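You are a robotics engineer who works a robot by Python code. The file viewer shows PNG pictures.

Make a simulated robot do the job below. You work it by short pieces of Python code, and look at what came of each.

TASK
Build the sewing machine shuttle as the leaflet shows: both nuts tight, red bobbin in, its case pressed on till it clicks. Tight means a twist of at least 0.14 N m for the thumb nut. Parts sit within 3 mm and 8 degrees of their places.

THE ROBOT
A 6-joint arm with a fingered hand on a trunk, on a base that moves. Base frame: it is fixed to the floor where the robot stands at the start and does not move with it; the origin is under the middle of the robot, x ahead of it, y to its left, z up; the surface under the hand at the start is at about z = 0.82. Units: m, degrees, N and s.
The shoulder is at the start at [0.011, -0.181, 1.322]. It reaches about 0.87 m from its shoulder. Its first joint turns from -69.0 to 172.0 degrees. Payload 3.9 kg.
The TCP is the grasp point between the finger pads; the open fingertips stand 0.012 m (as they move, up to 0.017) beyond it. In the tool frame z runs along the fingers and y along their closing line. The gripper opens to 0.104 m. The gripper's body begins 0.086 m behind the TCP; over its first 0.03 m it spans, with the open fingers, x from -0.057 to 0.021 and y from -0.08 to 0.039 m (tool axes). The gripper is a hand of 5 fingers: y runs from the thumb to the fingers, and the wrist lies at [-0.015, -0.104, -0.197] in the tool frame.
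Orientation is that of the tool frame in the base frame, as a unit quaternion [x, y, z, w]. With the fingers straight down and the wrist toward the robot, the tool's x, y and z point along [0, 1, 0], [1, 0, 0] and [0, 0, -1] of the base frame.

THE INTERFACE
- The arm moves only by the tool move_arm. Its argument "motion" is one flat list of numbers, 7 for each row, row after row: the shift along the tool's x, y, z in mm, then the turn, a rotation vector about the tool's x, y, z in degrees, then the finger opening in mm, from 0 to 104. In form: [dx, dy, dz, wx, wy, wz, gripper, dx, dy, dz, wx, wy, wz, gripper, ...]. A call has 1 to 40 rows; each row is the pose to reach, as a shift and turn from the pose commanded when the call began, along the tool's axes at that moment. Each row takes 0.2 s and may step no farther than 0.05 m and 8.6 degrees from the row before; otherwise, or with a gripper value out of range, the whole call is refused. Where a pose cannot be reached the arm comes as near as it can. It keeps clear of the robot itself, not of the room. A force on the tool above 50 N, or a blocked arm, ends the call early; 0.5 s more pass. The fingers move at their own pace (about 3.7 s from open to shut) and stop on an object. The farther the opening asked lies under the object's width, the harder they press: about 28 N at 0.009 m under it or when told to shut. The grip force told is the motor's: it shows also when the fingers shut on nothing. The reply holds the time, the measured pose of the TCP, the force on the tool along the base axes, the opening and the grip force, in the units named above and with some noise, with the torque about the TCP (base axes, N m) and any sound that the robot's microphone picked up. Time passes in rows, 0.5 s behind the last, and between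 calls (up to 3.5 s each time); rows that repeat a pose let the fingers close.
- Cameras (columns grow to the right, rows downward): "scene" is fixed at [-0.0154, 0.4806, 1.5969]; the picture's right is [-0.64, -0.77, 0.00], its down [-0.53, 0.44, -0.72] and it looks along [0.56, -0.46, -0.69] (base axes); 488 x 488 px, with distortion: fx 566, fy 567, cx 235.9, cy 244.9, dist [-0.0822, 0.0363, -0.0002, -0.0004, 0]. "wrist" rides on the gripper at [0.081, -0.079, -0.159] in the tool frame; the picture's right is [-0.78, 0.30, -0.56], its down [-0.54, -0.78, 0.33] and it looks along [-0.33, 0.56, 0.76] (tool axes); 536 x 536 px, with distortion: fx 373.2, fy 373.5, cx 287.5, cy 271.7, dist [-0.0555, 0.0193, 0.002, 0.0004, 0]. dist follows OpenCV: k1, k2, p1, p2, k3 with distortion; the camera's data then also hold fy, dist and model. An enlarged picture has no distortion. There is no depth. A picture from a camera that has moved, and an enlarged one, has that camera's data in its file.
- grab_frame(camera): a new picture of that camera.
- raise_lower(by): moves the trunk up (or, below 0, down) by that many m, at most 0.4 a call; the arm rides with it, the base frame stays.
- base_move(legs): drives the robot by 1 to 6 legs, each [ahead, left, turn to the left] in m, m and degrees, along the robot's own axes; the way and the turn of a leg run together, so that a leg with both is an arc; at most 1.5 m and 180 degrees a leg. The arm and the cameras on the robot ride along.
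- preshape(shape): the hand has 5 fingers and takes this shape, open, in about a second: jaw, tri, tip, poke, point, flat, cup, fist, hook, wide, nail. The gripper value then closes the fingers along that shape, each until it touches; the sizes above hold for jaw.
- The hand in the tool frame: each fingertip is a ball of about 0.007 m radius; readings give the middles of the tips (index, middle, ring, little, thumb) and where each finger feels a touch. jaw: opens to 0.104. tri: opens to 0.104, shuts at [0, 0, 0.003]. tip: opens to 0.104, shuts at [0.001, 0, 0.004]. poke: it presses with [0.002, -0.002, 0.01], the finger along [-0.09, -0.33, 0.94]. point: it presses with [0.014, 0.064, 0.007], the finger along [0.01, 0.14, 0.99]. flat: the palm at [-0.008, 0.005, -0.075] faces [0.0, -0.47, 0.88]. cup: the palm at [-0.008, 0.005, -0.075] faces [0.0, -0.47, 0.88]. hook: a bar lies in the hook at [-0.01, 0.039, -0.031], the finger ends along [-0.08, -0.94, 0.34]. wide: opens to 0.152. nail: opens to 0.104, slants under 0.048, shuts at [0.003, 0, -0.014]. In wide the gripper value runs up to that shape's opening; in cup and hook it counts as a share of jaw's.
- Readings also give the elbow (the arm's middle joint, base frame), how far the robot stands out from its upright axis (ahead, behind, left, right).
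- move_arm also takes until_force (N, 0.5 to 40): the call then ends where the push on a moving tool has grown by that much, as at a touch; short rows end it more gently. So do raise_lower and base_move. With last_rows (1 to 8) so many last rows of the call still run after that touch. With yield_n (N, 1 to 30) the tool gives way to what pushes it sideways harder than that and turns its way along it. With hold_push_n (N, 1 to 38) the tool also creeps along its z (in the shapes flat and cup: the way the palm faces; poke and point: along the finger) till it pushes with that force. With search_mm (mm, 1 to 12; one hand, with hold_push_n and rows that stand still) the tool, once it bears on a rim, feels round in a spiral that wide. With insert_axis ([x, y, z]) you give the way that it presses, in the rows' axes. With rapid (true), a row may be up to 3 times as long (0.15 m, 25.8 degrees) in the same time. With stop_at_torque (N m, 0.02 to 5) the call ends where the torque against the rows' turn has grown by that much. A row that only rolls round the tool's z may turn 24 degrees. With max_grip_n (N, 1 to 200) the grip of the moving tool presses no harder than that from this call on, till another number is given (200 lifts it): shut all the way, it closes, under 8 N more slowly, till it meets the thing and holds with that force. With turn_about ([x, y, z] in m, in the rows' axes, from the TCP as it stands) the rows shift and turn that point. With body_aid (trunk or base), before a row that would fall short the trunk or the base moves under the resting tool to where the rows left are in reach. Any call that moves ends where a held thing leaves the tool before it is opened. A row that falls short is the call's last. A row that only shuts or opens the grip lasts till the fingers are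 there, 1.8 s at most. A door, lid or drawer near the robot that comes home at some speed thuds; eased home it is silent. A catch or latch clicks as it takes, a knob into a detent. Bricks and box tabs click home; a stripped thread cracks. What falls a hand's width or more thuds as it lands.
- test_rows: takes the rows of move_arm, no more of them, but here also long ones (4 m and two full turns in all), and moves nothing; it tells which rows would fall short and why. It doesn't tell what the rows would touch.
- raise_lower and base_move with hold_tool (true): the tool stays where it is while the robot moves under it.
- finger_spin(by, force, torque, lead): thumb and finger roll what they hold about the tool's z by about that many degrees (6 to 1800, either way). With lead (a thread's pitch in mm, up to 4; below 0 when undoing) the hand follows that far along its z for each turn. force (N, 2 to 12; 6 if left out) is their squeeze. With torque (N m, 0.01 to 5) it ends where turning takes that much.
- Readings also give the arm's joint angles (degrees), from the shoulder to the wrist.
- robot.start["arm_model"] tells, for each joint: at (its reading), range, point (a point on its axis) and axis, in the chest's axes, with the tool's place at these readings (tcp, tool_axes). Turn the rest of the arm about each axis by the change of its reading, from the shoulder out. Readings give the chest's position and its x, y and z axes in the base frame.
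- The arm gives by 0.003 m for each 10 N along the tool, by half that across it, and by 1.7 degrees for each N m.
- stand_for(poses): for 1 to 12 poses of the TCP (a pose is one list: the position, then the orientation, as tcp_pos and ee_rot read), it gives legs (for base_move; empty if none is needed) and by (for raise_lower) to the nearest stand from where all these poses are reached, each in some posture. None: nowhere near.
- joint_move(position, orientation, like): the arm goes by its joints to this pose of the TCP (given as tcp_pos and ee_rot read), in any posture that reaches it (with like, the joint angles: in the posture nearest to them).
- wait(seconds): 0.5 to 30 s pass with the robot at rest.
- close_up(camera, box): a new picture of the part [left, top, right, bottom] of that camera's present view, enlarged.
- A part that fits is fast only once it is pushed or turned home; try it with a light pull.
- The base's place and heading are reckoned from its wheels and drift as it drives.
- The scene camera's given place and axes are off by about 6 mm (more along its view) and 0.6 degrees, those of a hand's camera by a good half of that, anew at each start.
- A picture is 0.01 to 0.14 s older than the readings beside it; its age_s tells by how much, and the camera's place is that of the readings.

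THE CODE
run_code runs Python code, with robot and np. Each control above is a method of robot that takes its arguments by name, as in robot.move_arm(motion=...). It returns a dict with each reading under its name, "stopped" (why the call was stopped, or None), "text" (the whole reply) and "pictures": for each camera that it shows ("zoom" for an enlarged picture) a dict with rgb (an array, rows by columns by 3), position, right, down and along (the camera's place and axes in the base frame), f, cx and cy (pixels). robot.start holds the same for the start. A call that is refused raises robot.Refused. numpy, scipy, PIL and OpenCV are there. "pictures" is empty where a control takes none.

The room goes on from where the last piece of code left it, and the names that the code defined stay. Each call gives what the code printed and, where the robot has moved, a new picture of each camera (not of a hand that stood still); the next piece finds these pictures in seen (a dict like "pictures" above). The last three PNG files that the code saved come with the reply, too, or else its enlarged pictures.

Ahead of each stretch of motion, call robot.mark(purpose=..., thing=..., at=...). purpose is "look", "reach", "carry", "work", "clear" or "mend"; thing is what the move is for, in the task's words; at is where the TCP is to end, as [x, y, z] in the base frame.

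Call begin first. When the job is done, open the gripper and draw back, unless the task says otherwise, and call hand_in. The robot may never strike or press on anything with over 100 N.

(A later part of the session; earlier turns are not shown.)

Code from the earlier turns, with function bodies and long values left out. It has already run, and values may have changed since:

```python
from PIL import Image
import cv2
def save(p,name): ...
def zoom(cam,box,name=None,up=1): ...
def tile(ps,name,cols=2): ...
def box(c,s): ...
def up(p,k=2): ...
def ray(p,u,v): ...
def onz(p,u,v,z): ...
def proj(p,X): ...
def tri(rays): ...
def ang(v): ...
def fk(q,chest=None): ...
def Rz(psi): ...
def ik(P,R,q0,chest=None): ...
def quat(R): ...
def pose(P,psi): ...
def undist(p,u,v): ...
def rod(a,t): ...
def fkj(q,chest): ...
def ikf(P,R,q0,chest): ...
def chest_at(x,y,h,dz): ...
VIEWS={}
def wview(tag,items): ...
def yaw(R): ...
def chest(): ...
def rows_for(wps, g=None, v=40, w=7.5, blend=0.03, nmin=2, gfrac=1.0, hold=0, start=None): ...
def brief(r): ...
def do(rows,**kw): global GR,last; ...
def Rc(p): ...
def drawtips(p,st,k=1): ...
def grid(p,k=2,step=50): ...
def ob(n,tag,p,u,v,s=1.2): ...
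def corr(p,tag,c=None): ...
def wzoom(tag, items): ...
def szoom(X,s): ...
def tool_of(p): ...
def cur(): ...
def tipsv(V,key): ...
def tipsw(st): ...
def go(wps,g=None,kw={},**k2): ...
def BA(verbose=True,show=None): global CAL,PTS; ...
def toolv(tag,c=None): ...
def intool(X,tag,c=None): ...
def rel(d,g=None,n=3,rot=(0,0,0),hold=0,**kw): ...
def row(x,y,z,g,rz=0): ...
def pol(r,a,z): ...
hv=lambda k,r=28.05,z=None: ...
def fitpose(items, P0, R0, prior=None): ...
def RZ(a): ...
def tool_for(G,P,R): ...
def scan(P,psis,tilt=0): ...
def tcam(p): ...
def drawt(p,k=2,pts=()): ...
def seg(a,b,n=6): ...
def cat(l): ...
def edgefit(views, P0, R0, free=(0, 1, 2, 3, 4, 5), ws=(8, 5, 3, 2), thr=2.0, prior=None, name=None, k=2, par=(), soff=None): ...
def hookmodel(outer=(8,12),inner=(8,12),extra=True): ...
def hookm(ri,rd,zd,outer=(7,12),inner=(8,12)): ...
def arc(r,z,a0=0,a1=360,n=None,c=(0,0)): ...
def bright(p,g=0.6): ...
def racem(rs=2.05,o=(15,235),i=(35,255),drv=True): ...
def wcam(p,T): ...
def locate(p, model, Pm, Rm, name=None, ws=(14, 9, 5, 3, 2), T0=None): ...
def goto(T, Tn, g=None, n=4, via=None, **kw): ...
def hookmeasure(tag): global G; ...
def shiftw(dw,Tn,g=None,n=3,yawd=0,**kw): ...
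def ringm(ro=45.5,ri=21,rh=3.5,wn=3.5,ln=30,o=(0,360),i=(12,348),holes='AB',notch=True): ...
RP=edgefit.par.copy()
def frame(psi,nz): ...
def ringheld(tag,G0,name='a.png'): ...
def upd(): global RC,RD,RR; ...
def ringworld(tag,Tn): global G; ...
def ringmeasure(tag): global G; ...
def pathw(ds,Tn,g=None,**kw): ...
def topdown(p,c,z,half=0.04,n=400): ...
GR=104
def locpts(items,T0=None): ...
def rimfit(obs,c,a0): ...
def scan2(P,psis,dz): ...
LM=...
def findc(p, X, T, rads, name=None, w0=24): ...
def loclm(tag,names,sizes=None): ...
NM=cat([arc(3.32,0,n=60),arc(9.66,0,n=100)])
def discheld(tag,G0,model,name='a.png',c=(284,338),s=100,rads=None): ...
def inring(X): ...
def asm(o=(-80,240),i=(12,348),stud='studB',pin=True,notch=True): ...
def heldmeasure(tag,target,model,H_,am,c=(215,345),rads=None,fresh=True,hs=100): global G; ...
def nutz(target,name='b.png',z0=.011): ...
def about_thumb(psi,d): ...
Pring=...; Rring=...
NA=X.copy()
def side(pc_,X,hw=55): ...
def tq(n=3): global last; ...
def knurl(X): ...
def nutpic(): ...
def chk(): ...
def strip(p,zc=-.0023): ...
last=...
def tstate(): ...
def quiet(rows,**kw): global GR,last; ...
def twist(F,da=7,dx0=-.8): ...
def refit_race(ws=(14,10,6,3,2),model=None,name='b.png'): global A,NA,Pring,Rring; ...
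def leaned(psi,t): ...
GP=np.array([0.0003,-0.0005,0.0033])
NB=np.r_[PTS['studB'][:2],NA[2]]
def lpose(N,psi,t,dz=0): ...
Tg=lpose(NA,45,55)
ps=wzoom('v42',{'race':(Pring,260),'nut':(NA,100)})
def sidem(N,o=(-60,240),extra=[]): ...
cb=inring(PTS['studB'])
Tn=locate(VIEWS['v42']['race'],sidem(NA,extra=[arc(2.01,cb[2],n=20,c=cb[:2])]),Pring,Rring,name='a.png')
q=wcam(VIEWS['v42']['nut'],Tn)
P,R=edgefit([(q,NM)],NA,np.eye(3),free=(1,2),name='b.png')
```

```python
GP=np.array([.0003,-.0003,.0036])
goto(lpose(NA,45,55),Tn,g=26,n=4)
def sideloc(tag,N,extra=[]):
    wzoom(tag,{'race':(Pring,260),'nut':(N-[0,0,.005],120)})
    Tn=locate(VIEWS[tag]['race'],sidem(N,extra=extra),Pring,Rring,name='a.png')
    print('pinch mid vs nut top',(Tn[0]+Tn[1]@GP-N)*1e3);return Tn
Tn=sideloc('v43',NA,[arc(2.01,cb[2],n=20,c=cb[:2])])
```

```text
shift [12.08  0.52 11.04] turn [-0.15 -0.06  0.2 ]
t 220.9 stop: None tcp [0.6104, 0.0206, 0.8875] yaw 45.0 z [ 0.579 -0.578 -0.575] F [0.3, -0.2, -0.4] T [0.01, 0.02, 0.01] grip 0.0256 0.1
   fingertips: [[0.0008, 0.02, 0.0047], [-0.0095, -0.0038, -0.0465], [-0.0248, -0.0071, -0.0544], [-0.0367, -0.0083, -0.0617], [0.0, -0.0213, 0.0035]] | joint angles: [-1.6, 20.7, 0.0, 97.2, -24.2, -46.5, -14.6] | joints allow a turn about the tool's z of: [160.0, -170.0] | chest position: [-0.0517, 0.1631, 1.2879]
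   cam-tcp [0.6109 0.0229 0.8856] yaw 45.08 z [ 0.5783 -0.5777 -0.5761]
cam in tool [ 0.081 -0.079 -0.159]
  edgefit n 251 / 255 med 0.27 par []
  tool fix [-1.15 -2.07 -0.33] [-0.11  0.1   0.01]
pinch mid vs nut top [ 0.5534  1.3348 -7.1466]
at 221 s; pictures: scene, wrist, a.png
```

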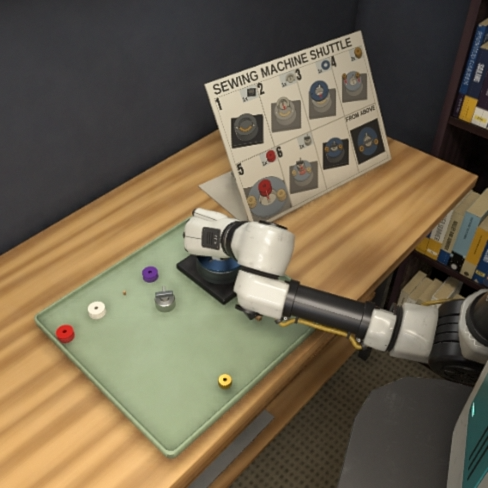

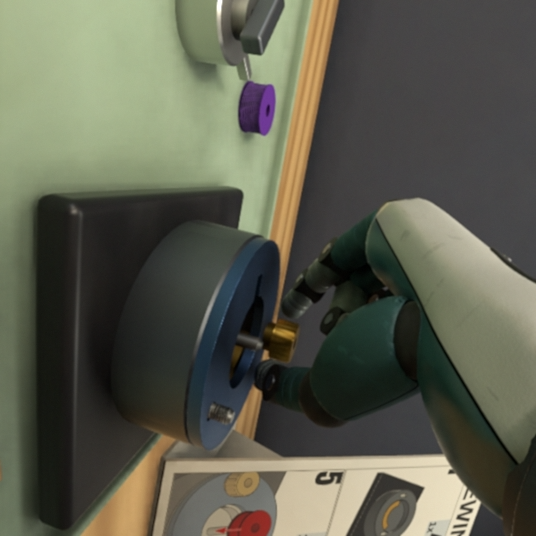

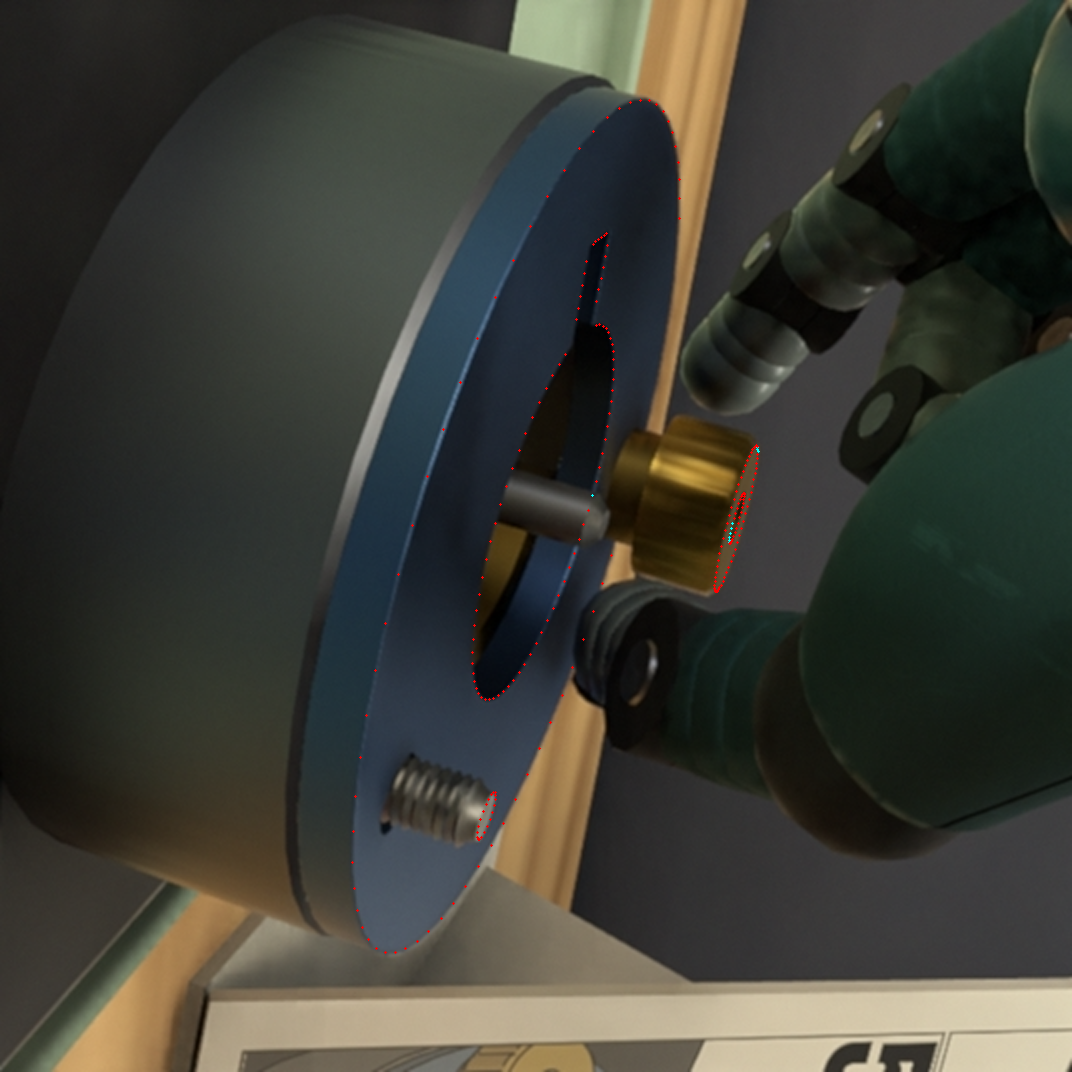

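```python
robot.mark(purpose='work',thing='thumb nut',at=[float(x) for x in lpose(NA,45,55)[0]])
d=np.array([-.55,-1.33,1.5])@Tn[1]
do([row(*d,0)]*5,max_grip_n=14)
Tn=sideloc('v44',NA,[arc(2.01,cb[2],n=20,c=cb[:2])])
```

```text
t 222.4 stop: None tcp [0.61, 0.0179, 0.8869] yaw 45.1 z [ 0.578 -0.577 -0.577] F [1.3, 0.6, 0.0] T [0.01, -0.02, 0.02] grip 0.0156 13.9
   mean force: [0.85, 1.23, -0.04] | fingertips: [[0.0007, 0.0147, 0.0045], [-0.0088, -0.0035, -0.0541], [-0.0251, -0.0073, -0.0627], [-0.0362, -0.0069, -0.0681], [-0.0005, -0.0147, 0.0028]] | touch: [[0.0006, 0.0113, 0.0041], -, -, -, [-0.0008, -0.0096, 0.0022]] | joint angles: [-1.9, 21.3, 0.0, 97.5, -23.8, -46.5, -14.4] | joints allow a turn about the tool's z of: [160.0, -170.0] | chest position: [-0.0532, 0.1639, 1.2865]
cam in tool [ 0.081 -0.079 -0.159]
  edgefit n 249 / 255 med 0.28 par []
  tool fix [-0.78 -0.02  0.1 ] [-0.19 -0.02 -0.26]
pinch mid vs nut top [ 0.5466 -1.3353 -6.41  ]
at 222 s; pictures: scene, wrist, a.png
```

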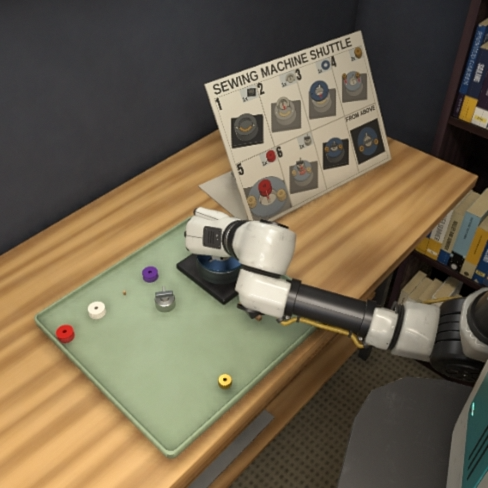

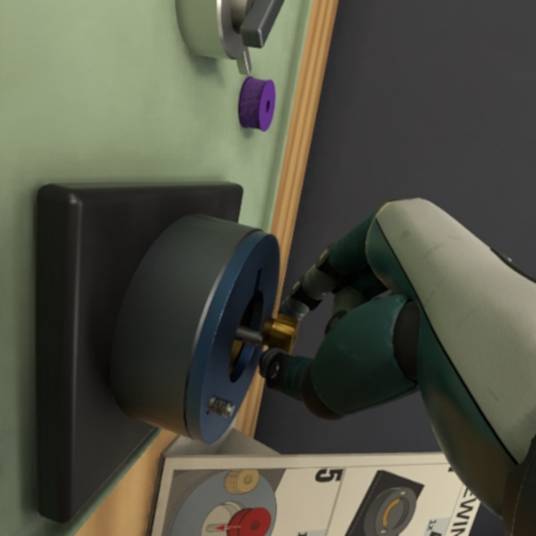

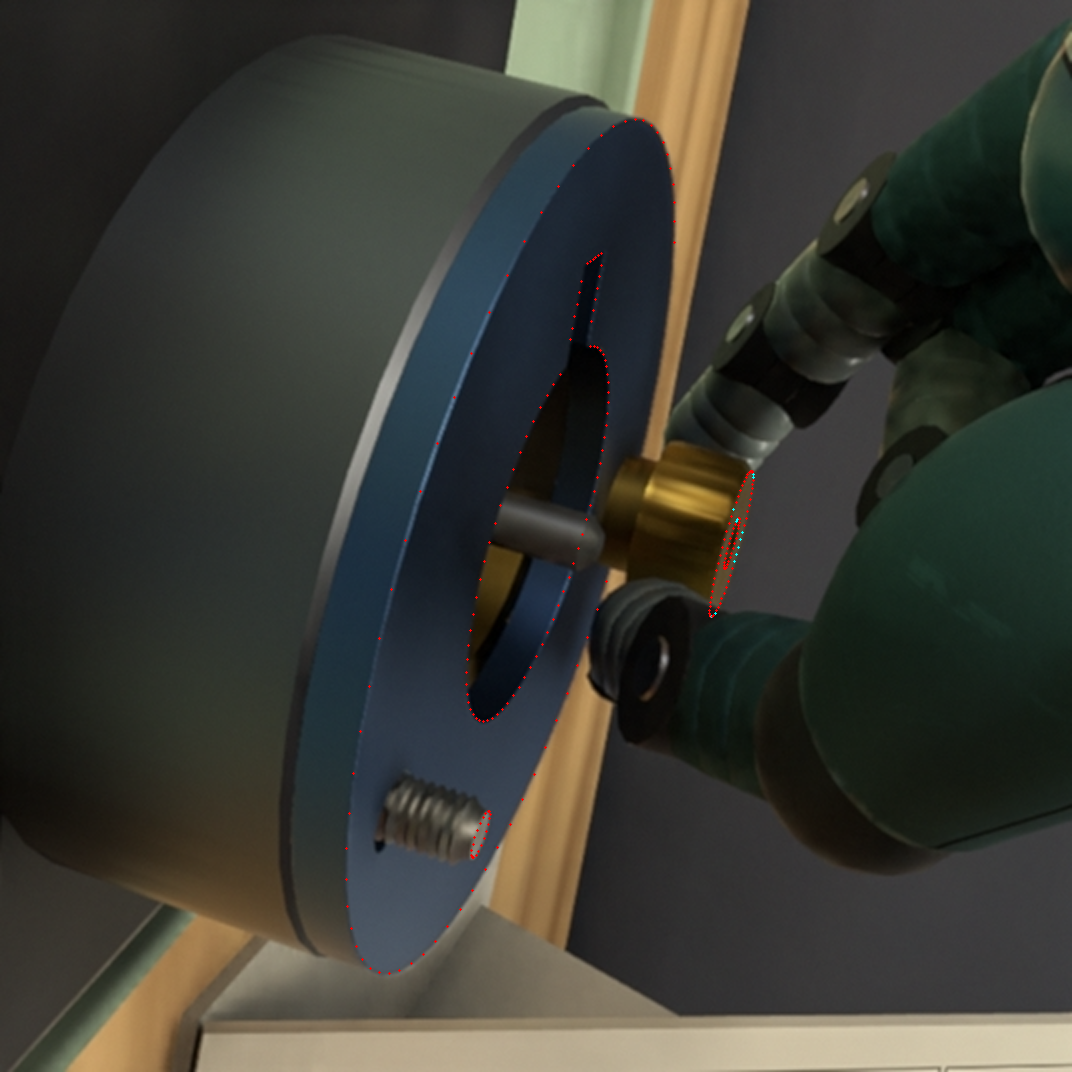

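```python
def twist(a,Tn,n=4,dw=(0,0,0),c=None,**kw):
    c=GP if c is None else c
    w=np.array([0,0,-a])@Tn[1];d=np.array(dw,float)@Tn[1]
    rows=[list(d*(k+1)/n)+list(w*(k+1)/n)+[GR] for k in range(n)]
    return do(rows,turn_about=[float(x) for x in c],**kw)
twist(16,Tn,dw=(-.3,.6,.3),stop_at_torque=0.22)
tq(2)
Tn=sideloc('v45',NA,[arc(2.01,cb[2],n=20,c=cb[:2])])
tile([VIEWS['v44']['nut'],VIEWS['v45']['nut']],'b.png')
```

```text
t 223.6 stop: None tcp [0.6115, 0.018, 0.8866] yaw 28.9 z [ 0.395 -0.717 -0.574] F [1.1, -2.8, 0.0] T [0.0, -0.05, 0.1] grip 0.0153 13.5
   fingertips: [[0.002, 0.0133, 0.0034], [-0.0085, -0.0018, -0.0593], [-0.0247, -0.0044, -0.0651], [-0.0368, -0.0066, -0.0703], [-0.0007, -0.0169, 0.0023]] | touch: [[0.0012, 0.0102, 0.0028], -, -, -, [0.0001, -0.0116, 0.0007]] | joint angles: [5.8, 14.2, 0.0, 89.8, -38.7, -57.0, -3.8] | joints allow a turn about the tool's z of: [130.0, -150.0] | chest position: [-0.0511, 0.1629, 1.2876]
   Tz [0.1, 0.12, 0.09] mean 0.103 F [ 2.8 -3.   0. ] tips [0.002, 0.0133, 0.0034] [0.0003, -0.0159, 0.0027] [[0.0011, 0.0106, 0.0031], None, None, None, [0.0007, -0.0109, 0.002]] 14.4 None
cam in tool [ 0.081 -0.079 -0.159]
  edgefit n 251 / 255 med 0.27 par []
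  tool fix [-2.11  0.5   0.11] [-0.08  0.06 -0.03]
pinch mid vs nut top [ 1.3081 -2.2228 -6.253 ]
at 225 s; pictures: scene, wrist, a.png, b.png
```

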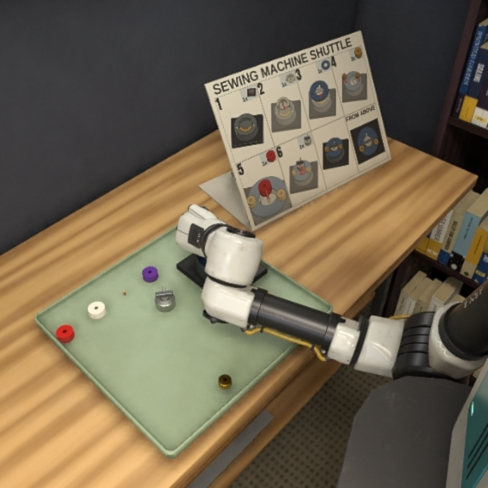

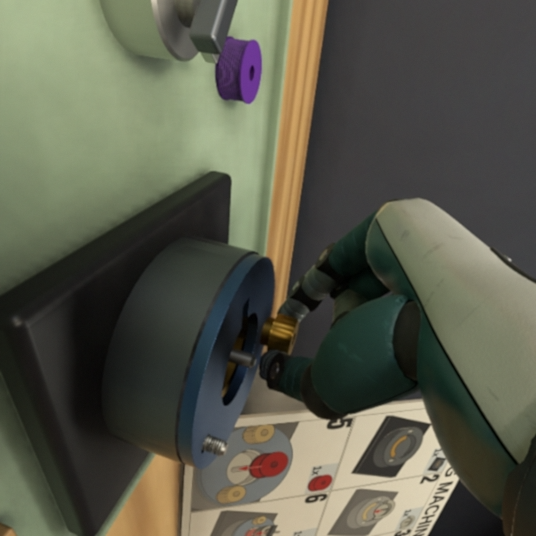

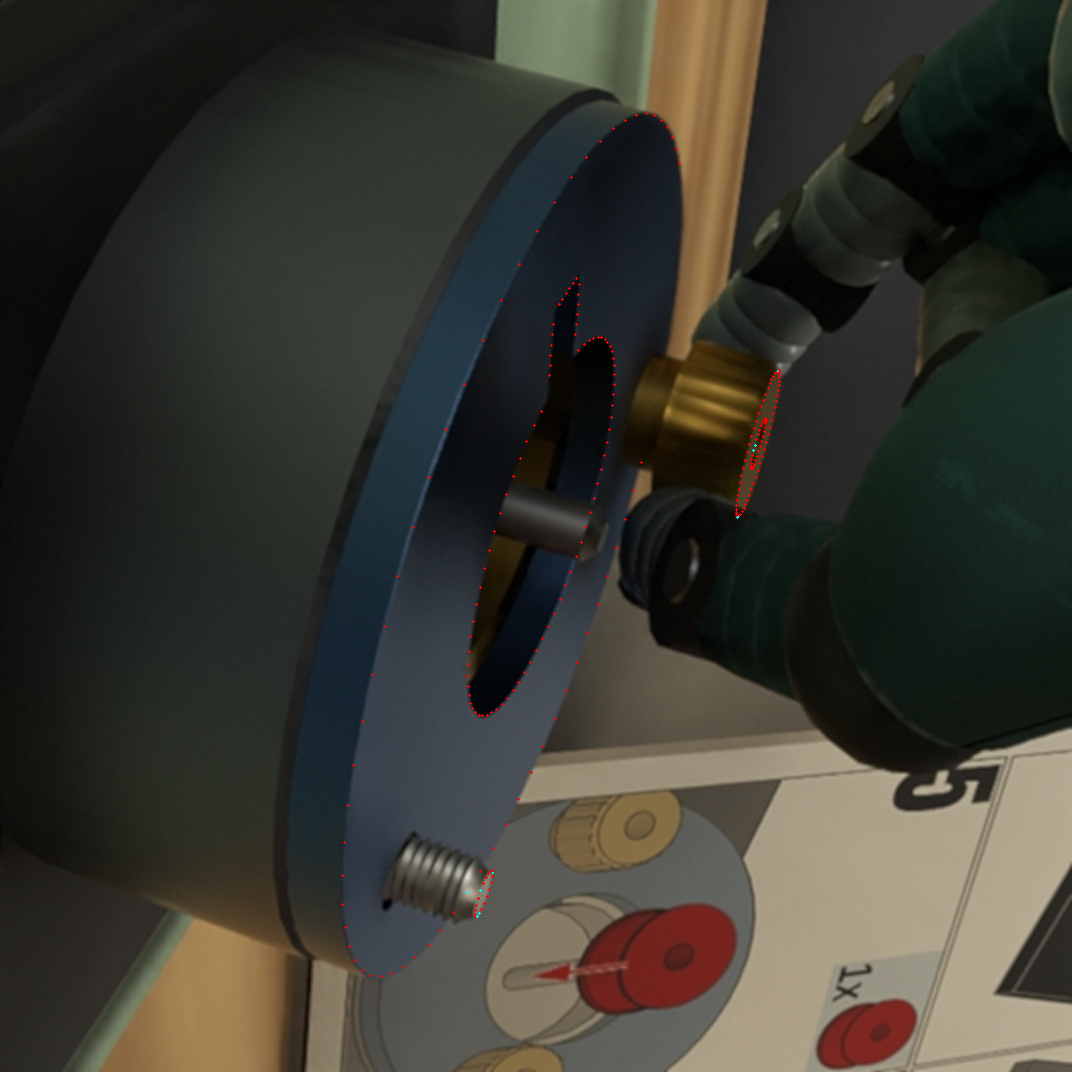

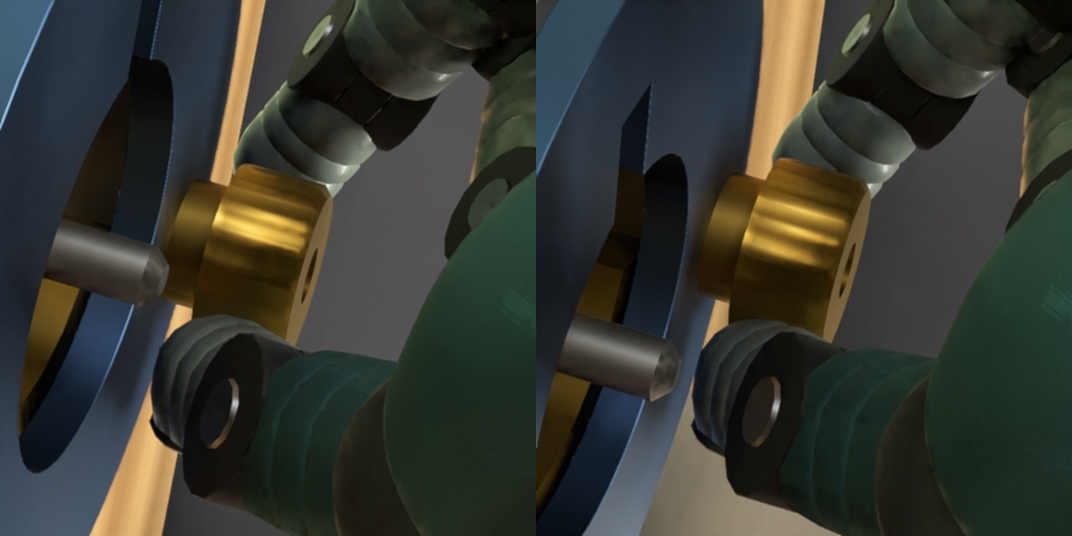

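```python
def fwd(Tn):
    f=Tn[1][:,2].copy();f[2]=0;return f/np.linalg.norm(f)
def rep(tag,N,extra=[]):
    Tn=sideloc(tag,N,extra);o=(Tn[0]+Tn[1]@GP-N)*1e3;F=np.array(last.get('mean force',last['wrist_force']))
    print('  fwd %.2f side %.2f z %.2f | Ffwd %.1f Fside %.1f'%(o@fwd(Tn),o@Tn[1][:,1],o[2],F@fwd(Tn),F@Tn[1][:,1]));return Tn
XB=[arc(2.01,cb[2],n=20,c=cb[:2])]
twist(11,Tn,n=3,dw=-2.0*fwd(Tn),stop_at_torque=0.12)
tq(1)
Tn=rep('v46',NA,XB)
tile([VIEWS[k]['nut'] for k in('v43','v44','v45','v46')],'b.png')
```

```text
t 225.5 stop: None tcp [0.611, 0.0206, 0.8881] yaw 17.7 z [ 0.248 -0.778 -0.578] F [3.0, -1.3, 0.7] T [0.01, -0.02, 0.07] grip 0.0154 14.3
   fingertips: [[0.002, 0.0133, 0.0034], [-0.0085, -0.0018, -0.0593], [-0.0247, -0.0044, -0.0651], [-0.0368, -0.0066, -0.0703], [0.0003, -0.0159, 0.0027]] | touch: [[0.001, 0.0096, 0.004], -, -, -, [-0.0002, -0.011, 0.003]] | joint angles: [11.6, 10.8, 0.0, 83.1, -46.5, -64.5, 3.7] | joints allow a turn about the tool's z of: [100.0, -130.0] | chest position: [-0.0511, 0.1634, 1.2876]
   Tz [0.07, 0.12] mean 0.095 F [ 2.5 -0.4 -0.4] tips [0.002, 0.0133, 0.0034] [0.0003, -0.0159, 0.0027] [[0.0008, 0.0097, 0.0041], None, None, None, [-0.0001, -0.0105, 0.0029]] 14.0 None
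cam in tool [ 0.081 -0.079 -0.159]
  edgefit n 251 / 255 med 0.28 par []
  tool fix [-2.22  1.07  0.48] [-0.2   0.01  0.03]
pinch mid vs nut top [ 0.0473 -0.2299 -5.6646]
  fwd 0.23 side -0.02 z -5.66 | Ffwd 1.2 Fside 2.3
at 226 s; pictures: scene, wrist, a.png, b.png
```

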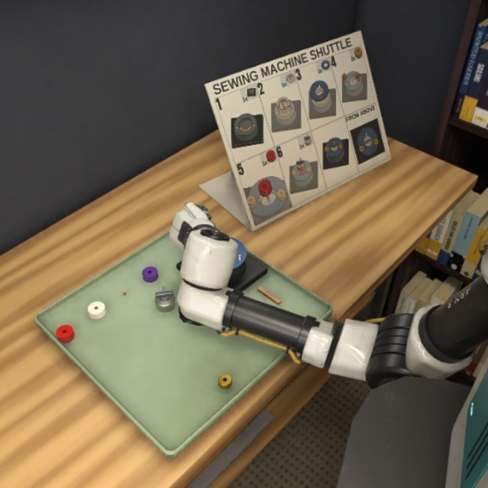

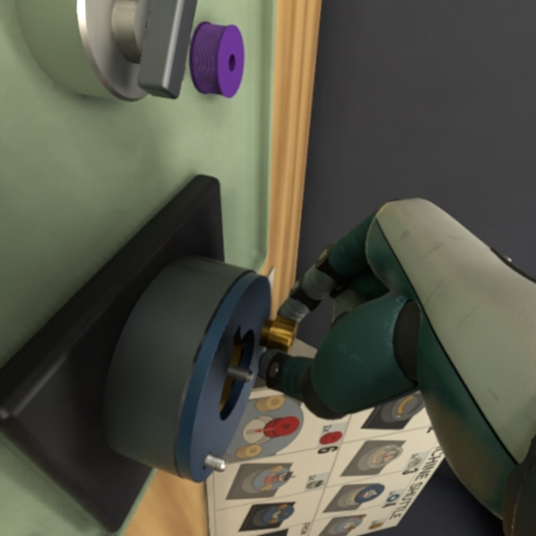

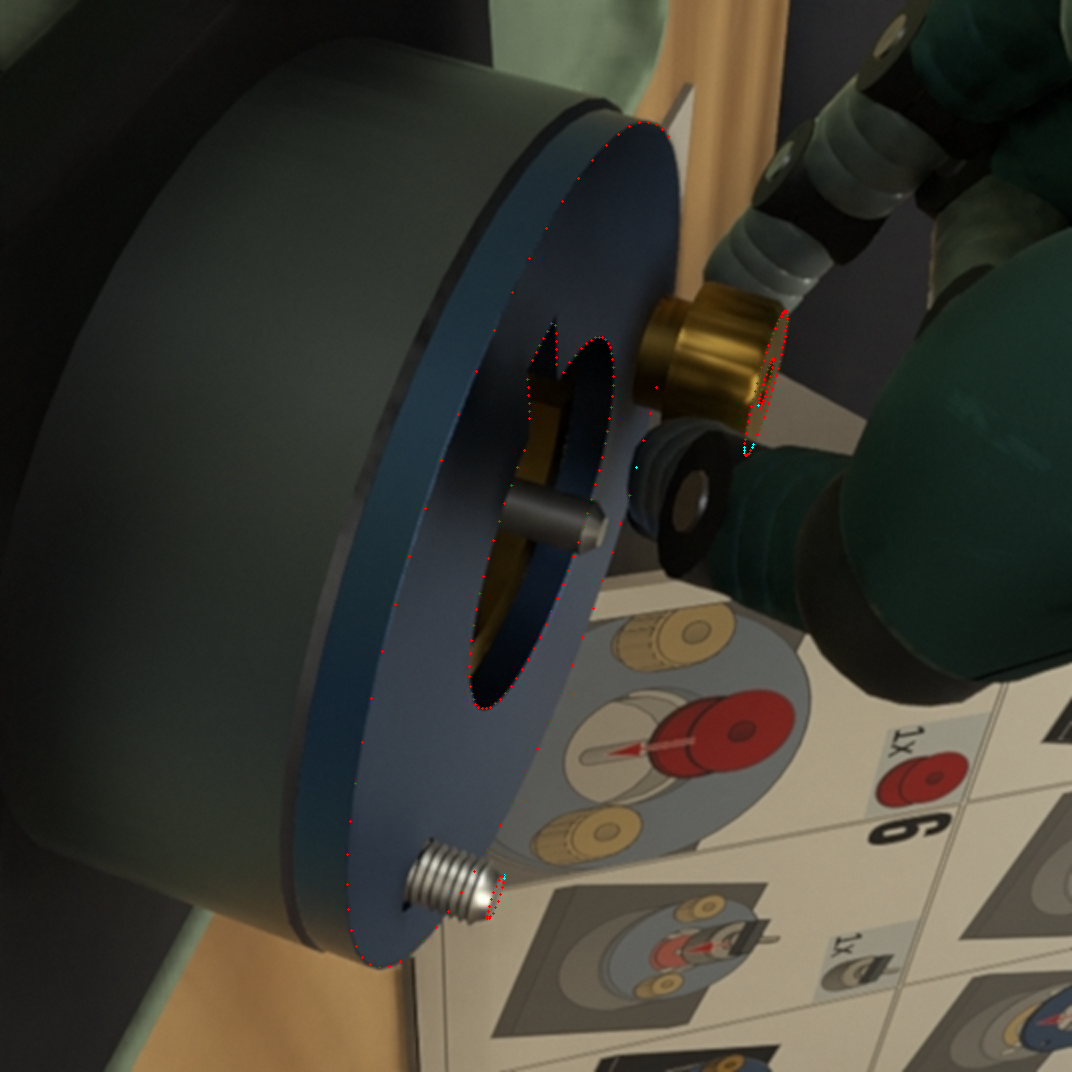

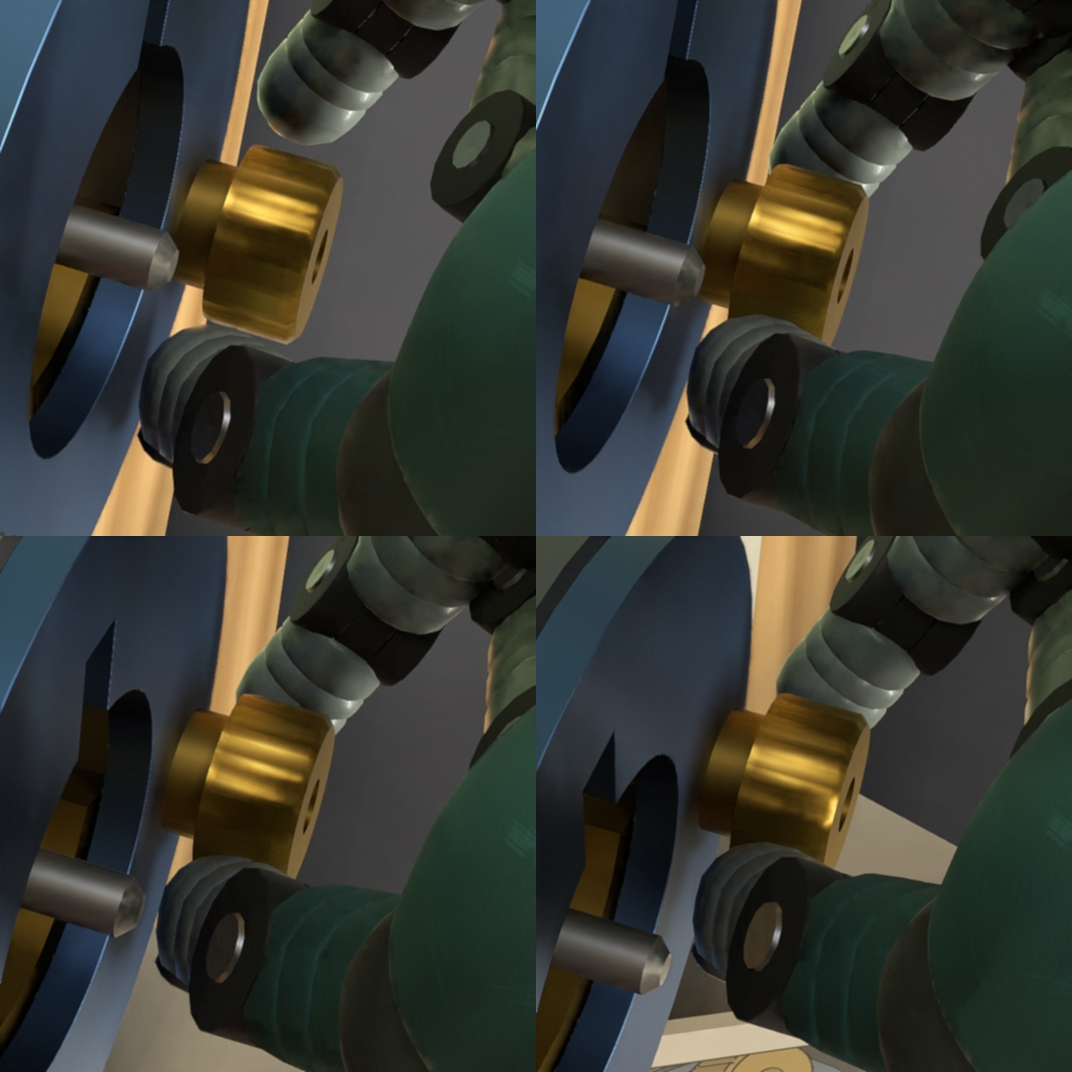

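```python
twist(6,Tn,n=4,dw=-.3*fwd(Tn),max_grip_n=24)
Tn=rep('v47',NA,XB)
tile([VIEWS[k]['nut'] for k in('v46','v47')],'b.png')
```

```text
t 227.2 stop: None tcp [0.6111, 0.0211, 0.8881] yaw 12.3 z [ 0.173 -0.799 -0.576] F [3.0, -2.1, -0.6] T [0.06, -0.04, 0.16] grip 0.0119 24.4
   fingertips: [[0.002, 0.0133, 0.0034], [-0.0083, -0.0028, -0.0591], [-0.0247, -0.0044, -0.0651], [-0.0368, -0.0066, -0.0703], [-0.0006, -0.0144, 0.0031]] | touch: [[0.0008, 0.0099, 0.0037], -, -, -, [0.0004, -0.0111, 0.0036]] | joint angles: [14.7, 9.6, 0.0, 78.9, -49.7, -68.3, 7.3] | joints allow a turn about the tool's z of: [90.0, -120.0] | chest position: [-0.0513, 0.1633, 1.2876]
cam in tool [ 0.081 -0.079 -0.159]
  edgefit n 247 / 255 med 0.27 par []
  tool fix [-0.22  0.6  -1.64] [-0.22  0.02 -0.01]
pinch mid vs nut top [ 0.0189  0.2744 -5.6177]
  fwd -0.26 side 0.10 z -5.62 | Ffwd 2.7 Fside 2.5
at 227 s; pictures: scene, wrist, a.png, b.png
```

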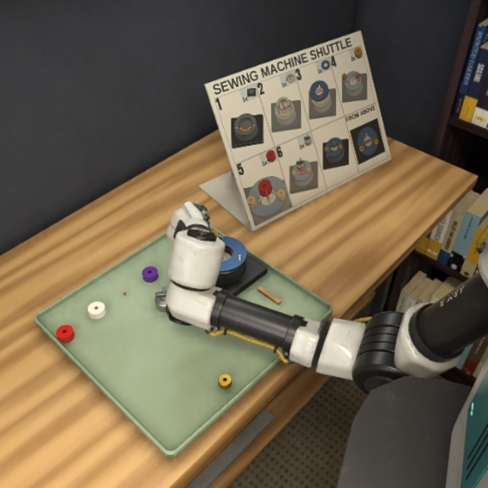

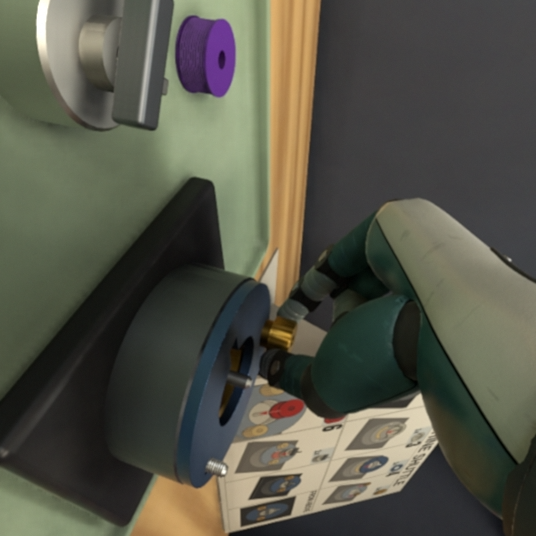

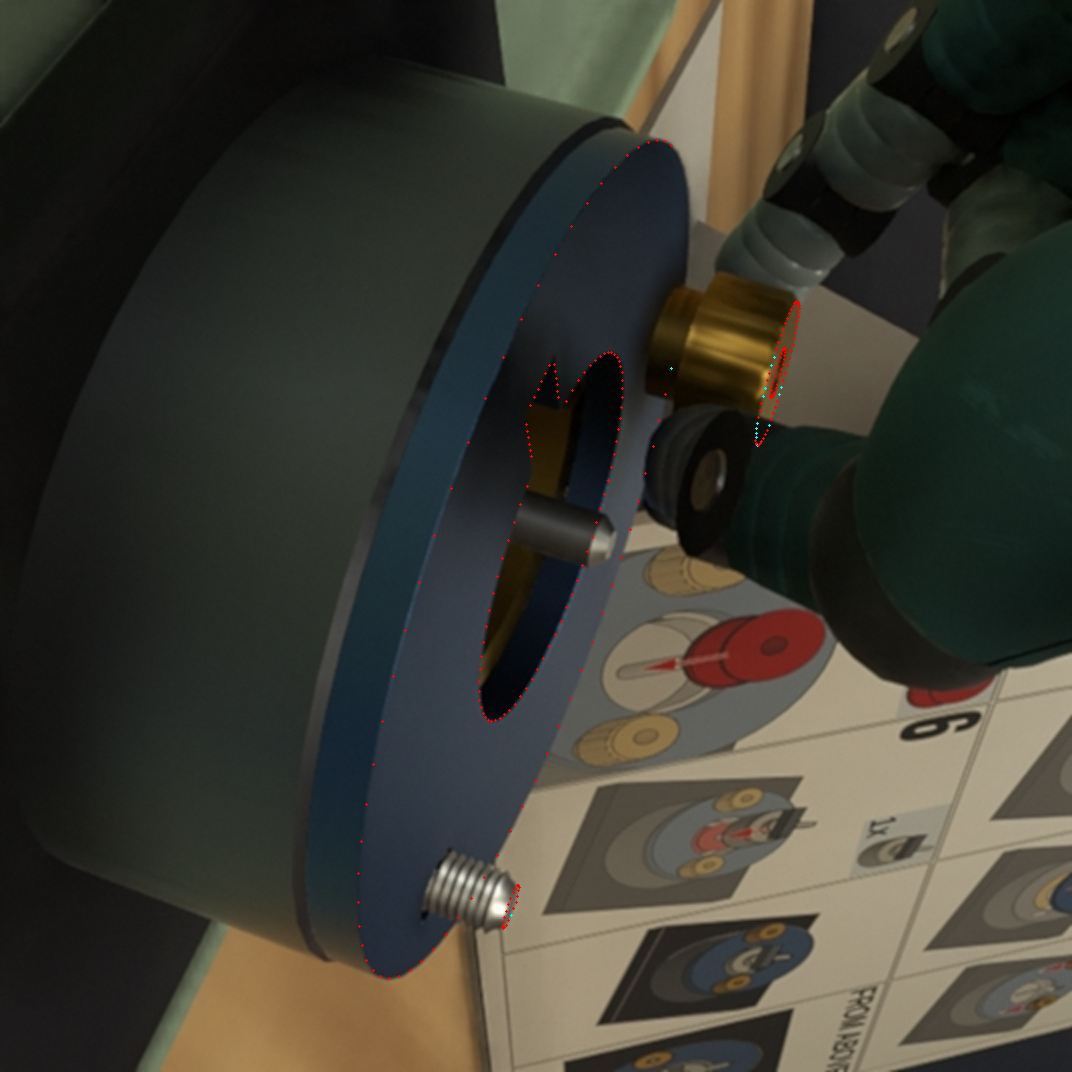

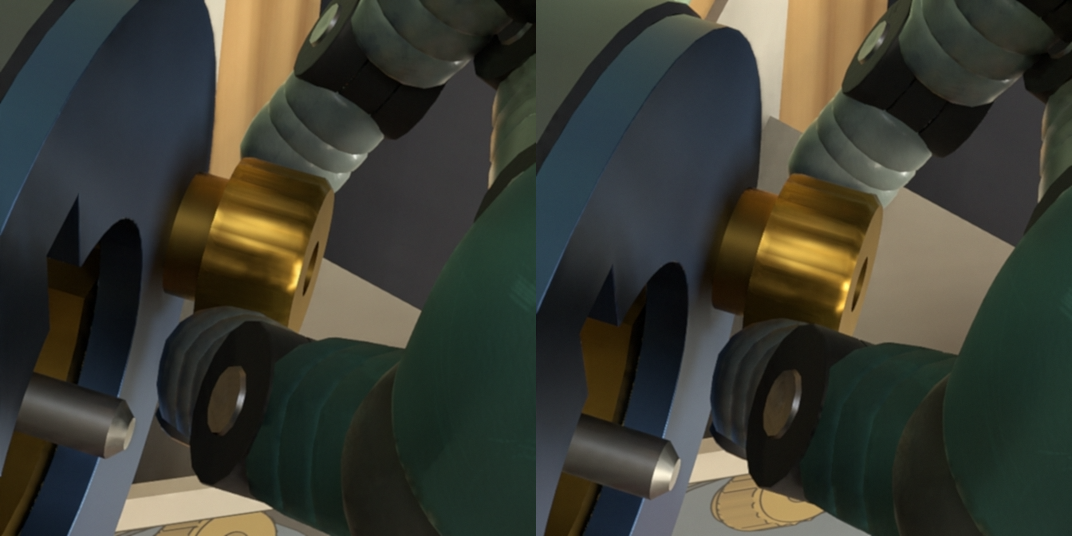

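```python
twist(9,Tn,n=4,max_grip_n=28,stop_at_torque=0.12)
tq(3)
Tn=rep('v48',NA,XB)
tile([VIEWS[k]['nut'] for k in('v47','v48')],'b.png')
```

```text
t 228.3 stop: None tcp [0.6117, 0.021, 0.8887] yaw 3.4 z [ 0.047 -0.815 -0.578] F [2.1, -2.2, -1.1] T [0.02, -0.04, 0.26] grip 0.0114 27.6
   fingertips: [[0.0011, 0.0131, 0.0041], [-0.0083, -0.0028, -0.0591], [-0.0247, -0.0044, -0.0651], [-0.0372, -0.0061, -0.0699], [-0.0019, -0.0167, 0.003]] | touch: [[-0.0001, 0.0091, 0.0047], -, -, -, [0.0, -0.0116, 0.0037]] | joint angles: [19.8, 8.5, 0.0, 71.8, -53.1, -74.2, 13.3] | joints allow a turn about the tool's z of: [70.0, -110.0] | chest position: [-0.0506, 0.1634, 1.2876]
   Tz [0.26, 0.29, 0.28, 0.27] mean 0.275 F [ 2.4 -2.3 -0.5] tips [0.0011, 0.0131, 0.0041] [0.0012, -0.0161, 0.0022] [[0.0001, 0.0099, 0.0038], None, None, None, [0.0, -0.011, 0.0031]] 27.7 None
cam in tool [ 0.081 -0.079 -0.159]
  edgefit n 241 / 255 med 0.3 par []
  tool fix [-1.31 -0.53  0.87] [-0.23 -0.03 -0.06]
pinch mid vs nut top [ 0.5577  0.2651 -5.7002]
  fwd -0.23 side 0.60 z -5.70 | Ffwd 2.6 Fside 2.2
at 230 s; pictures: scene, wrist, a.png, b.png
```

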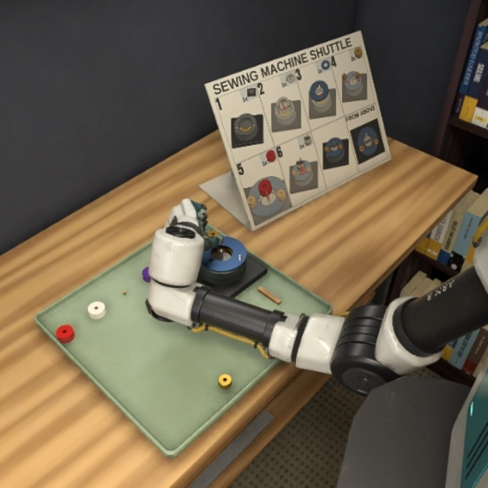

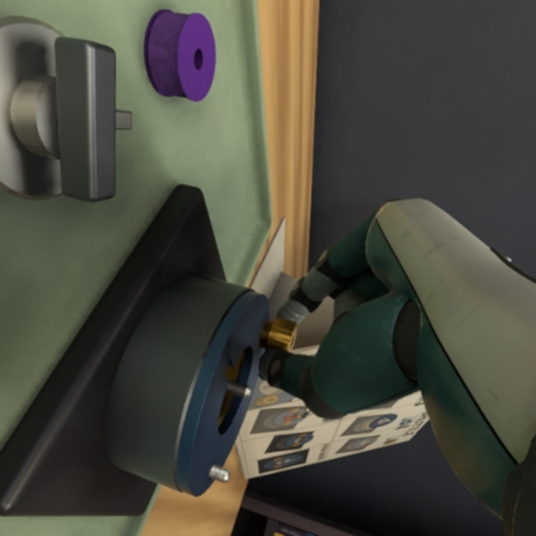

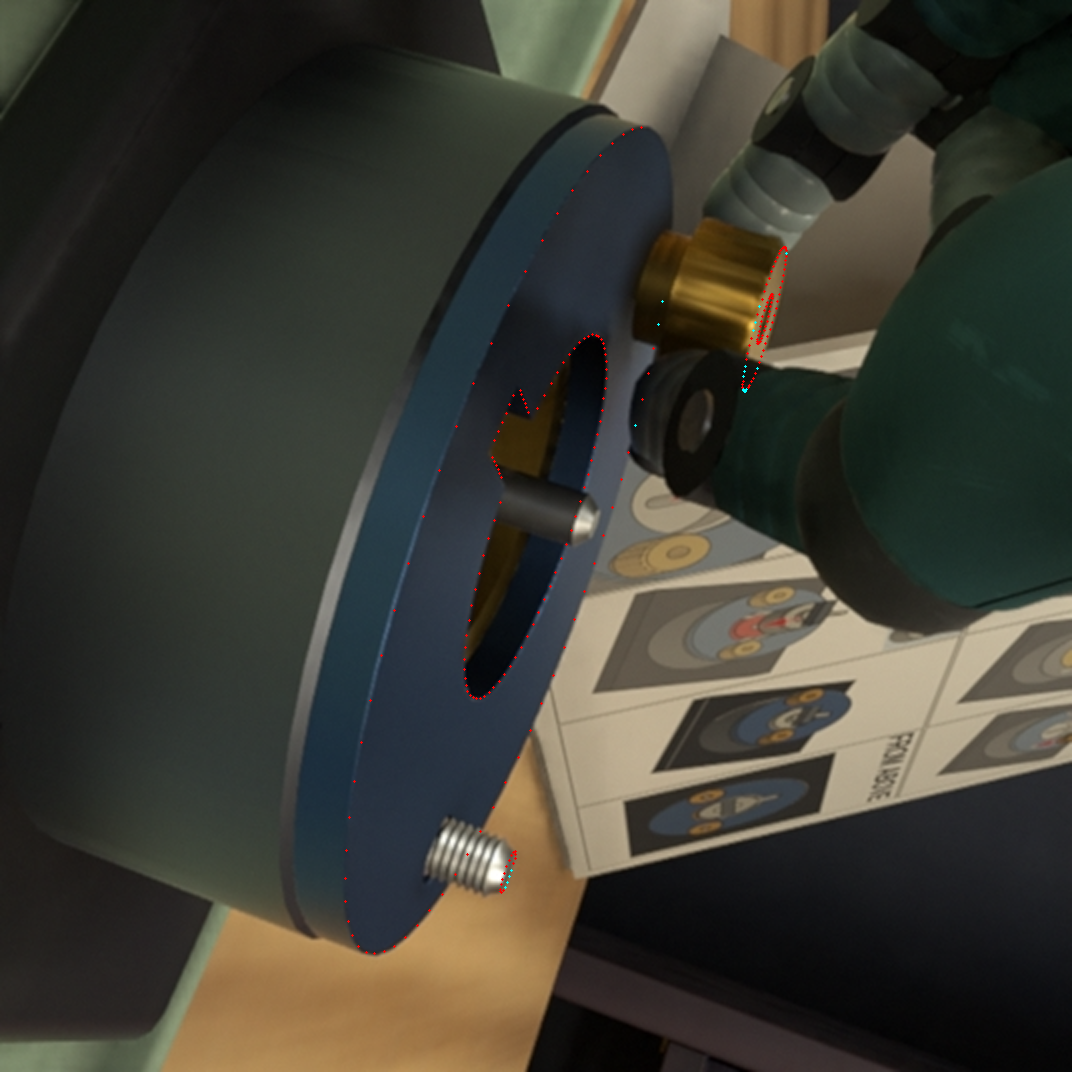

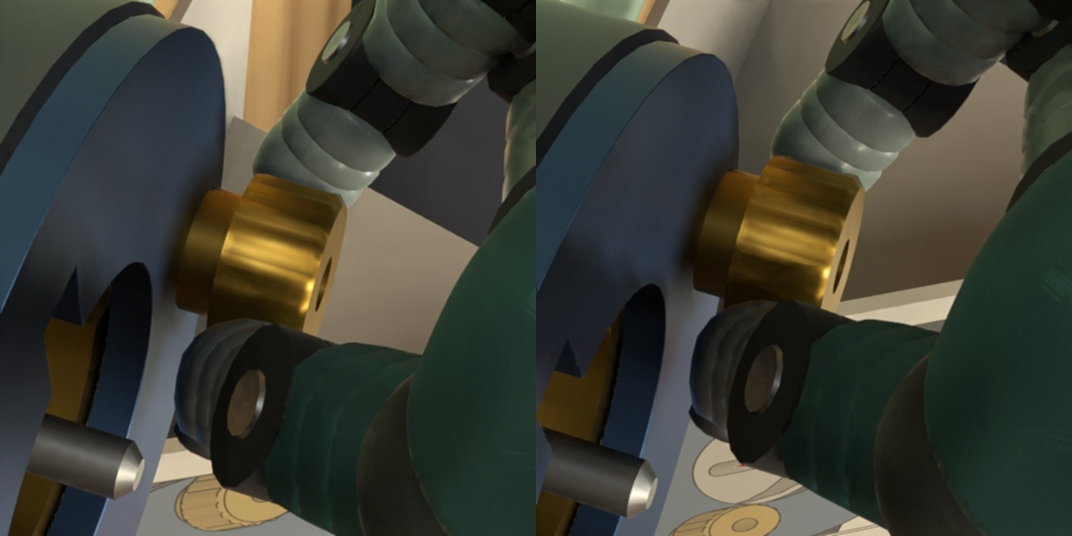

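```python
def smeas(n,rads,size=40,name='a.png'):
    s=szoom(PTS[n],size);q=corr(s,'s');uv=findc(q,PTS[n],None,rads,w0=12);X=onz(q,*uv,PTS[n][2])
    im=up(s,2).copy();cv2.drawMarker(im,(int(uv[0]*2),int(uv[1]*2)),(0,255,255),cv2.MARKER_CROSS,16,1);Image.fromarray(im).save(name)
    print(n,X,(X-PTS[n])*1e3);return X
smeas('nut2',LM['nut1'],70)
print(LM.keys(),PTS)
N2=PTS['nut2']
print([(a,b) for a,b,_ in scan(N2,range(0,130,10))])
print([(a,b) for a,b,_ in scan(NB+[0,0,.02],range(0,130,10))])
```

```text
edgefit n 79 / 80 med 0.26 par [1.01]
nut2 [0.3785 0.1757 0.8422] [ 0.1619 -0.0325  0.    ]
dict_keys(['purple', 'white', 'red', 'nut1', 'nut2']) {'drvAi': array([0.591 , 0.0248, 0.8684]), 'drvAo': array([0.6007, 0.0227, 0.8684]), 'drvBi': array([0.5562, 0.0205, 0.8684]), 'h2': array([0.5037, 0.2695, 0.8513]), 'h2A': array([0.5245, 0.288 , 0.8305]), 'h2B': array([0.4957, 0.2426, 0.8392]), 'h3': array([0.5038, 0.2673, 0.8514]), 'h3A': array([0.5251, 0.2853, 0.8306]), 'h3B': array([0.4953, 0.2407, 0.8392]), 'h3Bi': array([0.4981, 0.2495, 0.8392]), 'holeA': array([0.4498, 0.0099, 0.8401]), 'holeB': array([0.4265, 0.0748, 0.8377]), 'hook': array([0.5686, 0.228 , 0.8513]), 'hookA': array([0.5932, 0.2416, 0.8302]), 'hookB': array([0.5553, 0.2034, 0.8391]), 'hookBi': array([0.5597, 0.2113, 0.839 ]), 'ipin3': array([0.5721, 0.2519, 0.8776]), 'ipin4': array([0.5084, 0.2932, 0.8743]), 'ipin5': array([0.5117, 0.2946, 0.8579]), 'itip2': array([0.5788, 0.2539, 0.9474]), 'itip3': array([0.5733, 0.2391, 0.8642]), 'mpin3': array([0.5694, 0.2294, 0.8993]), 'mpin4': array([0.5068, 0.2708, 0.8963]), 'mpin5': array([0.51  , 0.2721, 0.8798]), 'notA': array([0.3988, 0.0243, 0.8336]), 'notB': array([0.3964, 0.0309, 0.8335]), 'nut1': array([0.6845, 0.19  , 0.8422]), 'nut2': array([0.3784, 0.1757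, 0.8422]), 'peg': array([0.6392, 0.1978, 0.8341]), 'pin': array([0.5755, 0.0261, 0.8806]), 'purple': array([0.6464, 0.138 , 0.8392]), 'red': array([0.6204, 0.3243, 0.8392]), 'studA': array([0.611 , 0.0173, 0.8824]), 'studB': array([0.5422, 0.011 , 0.8824]), 'tabL': array([0.5989, 0.1424, 0.8434]), 'tabR': array([0.5964, 0.1387, 0.8437]), 'tpin2': array([0.5443, 0.2195, 0.9672]), 'tpin3': array([0.5434, 0.2119, 0.8851]), 'tpin4': array([0.4815, 0.252 , 0.8822]), 'tpin5': array([0.4847, 0.2533, 0.8657]), 'white': array([0.6325, 0.2573, 0.8392])}
[(0, 3), (10, 7), (20, 11), (30, 17), (40, 17), (50, 17), (60, 17), (70, 19), (80, 20), (90, 23), (100, 25), (110, 18), (120, 12)]
[(0, 28), (10, 28), (20, 29), (30, 30), (40, 32), (50, 34), (60, 38), (70, 42), (80, 47), (90, 38), (100, 27), (110, 17), (120, 8)]
at 230 s; pictures: a.png
```

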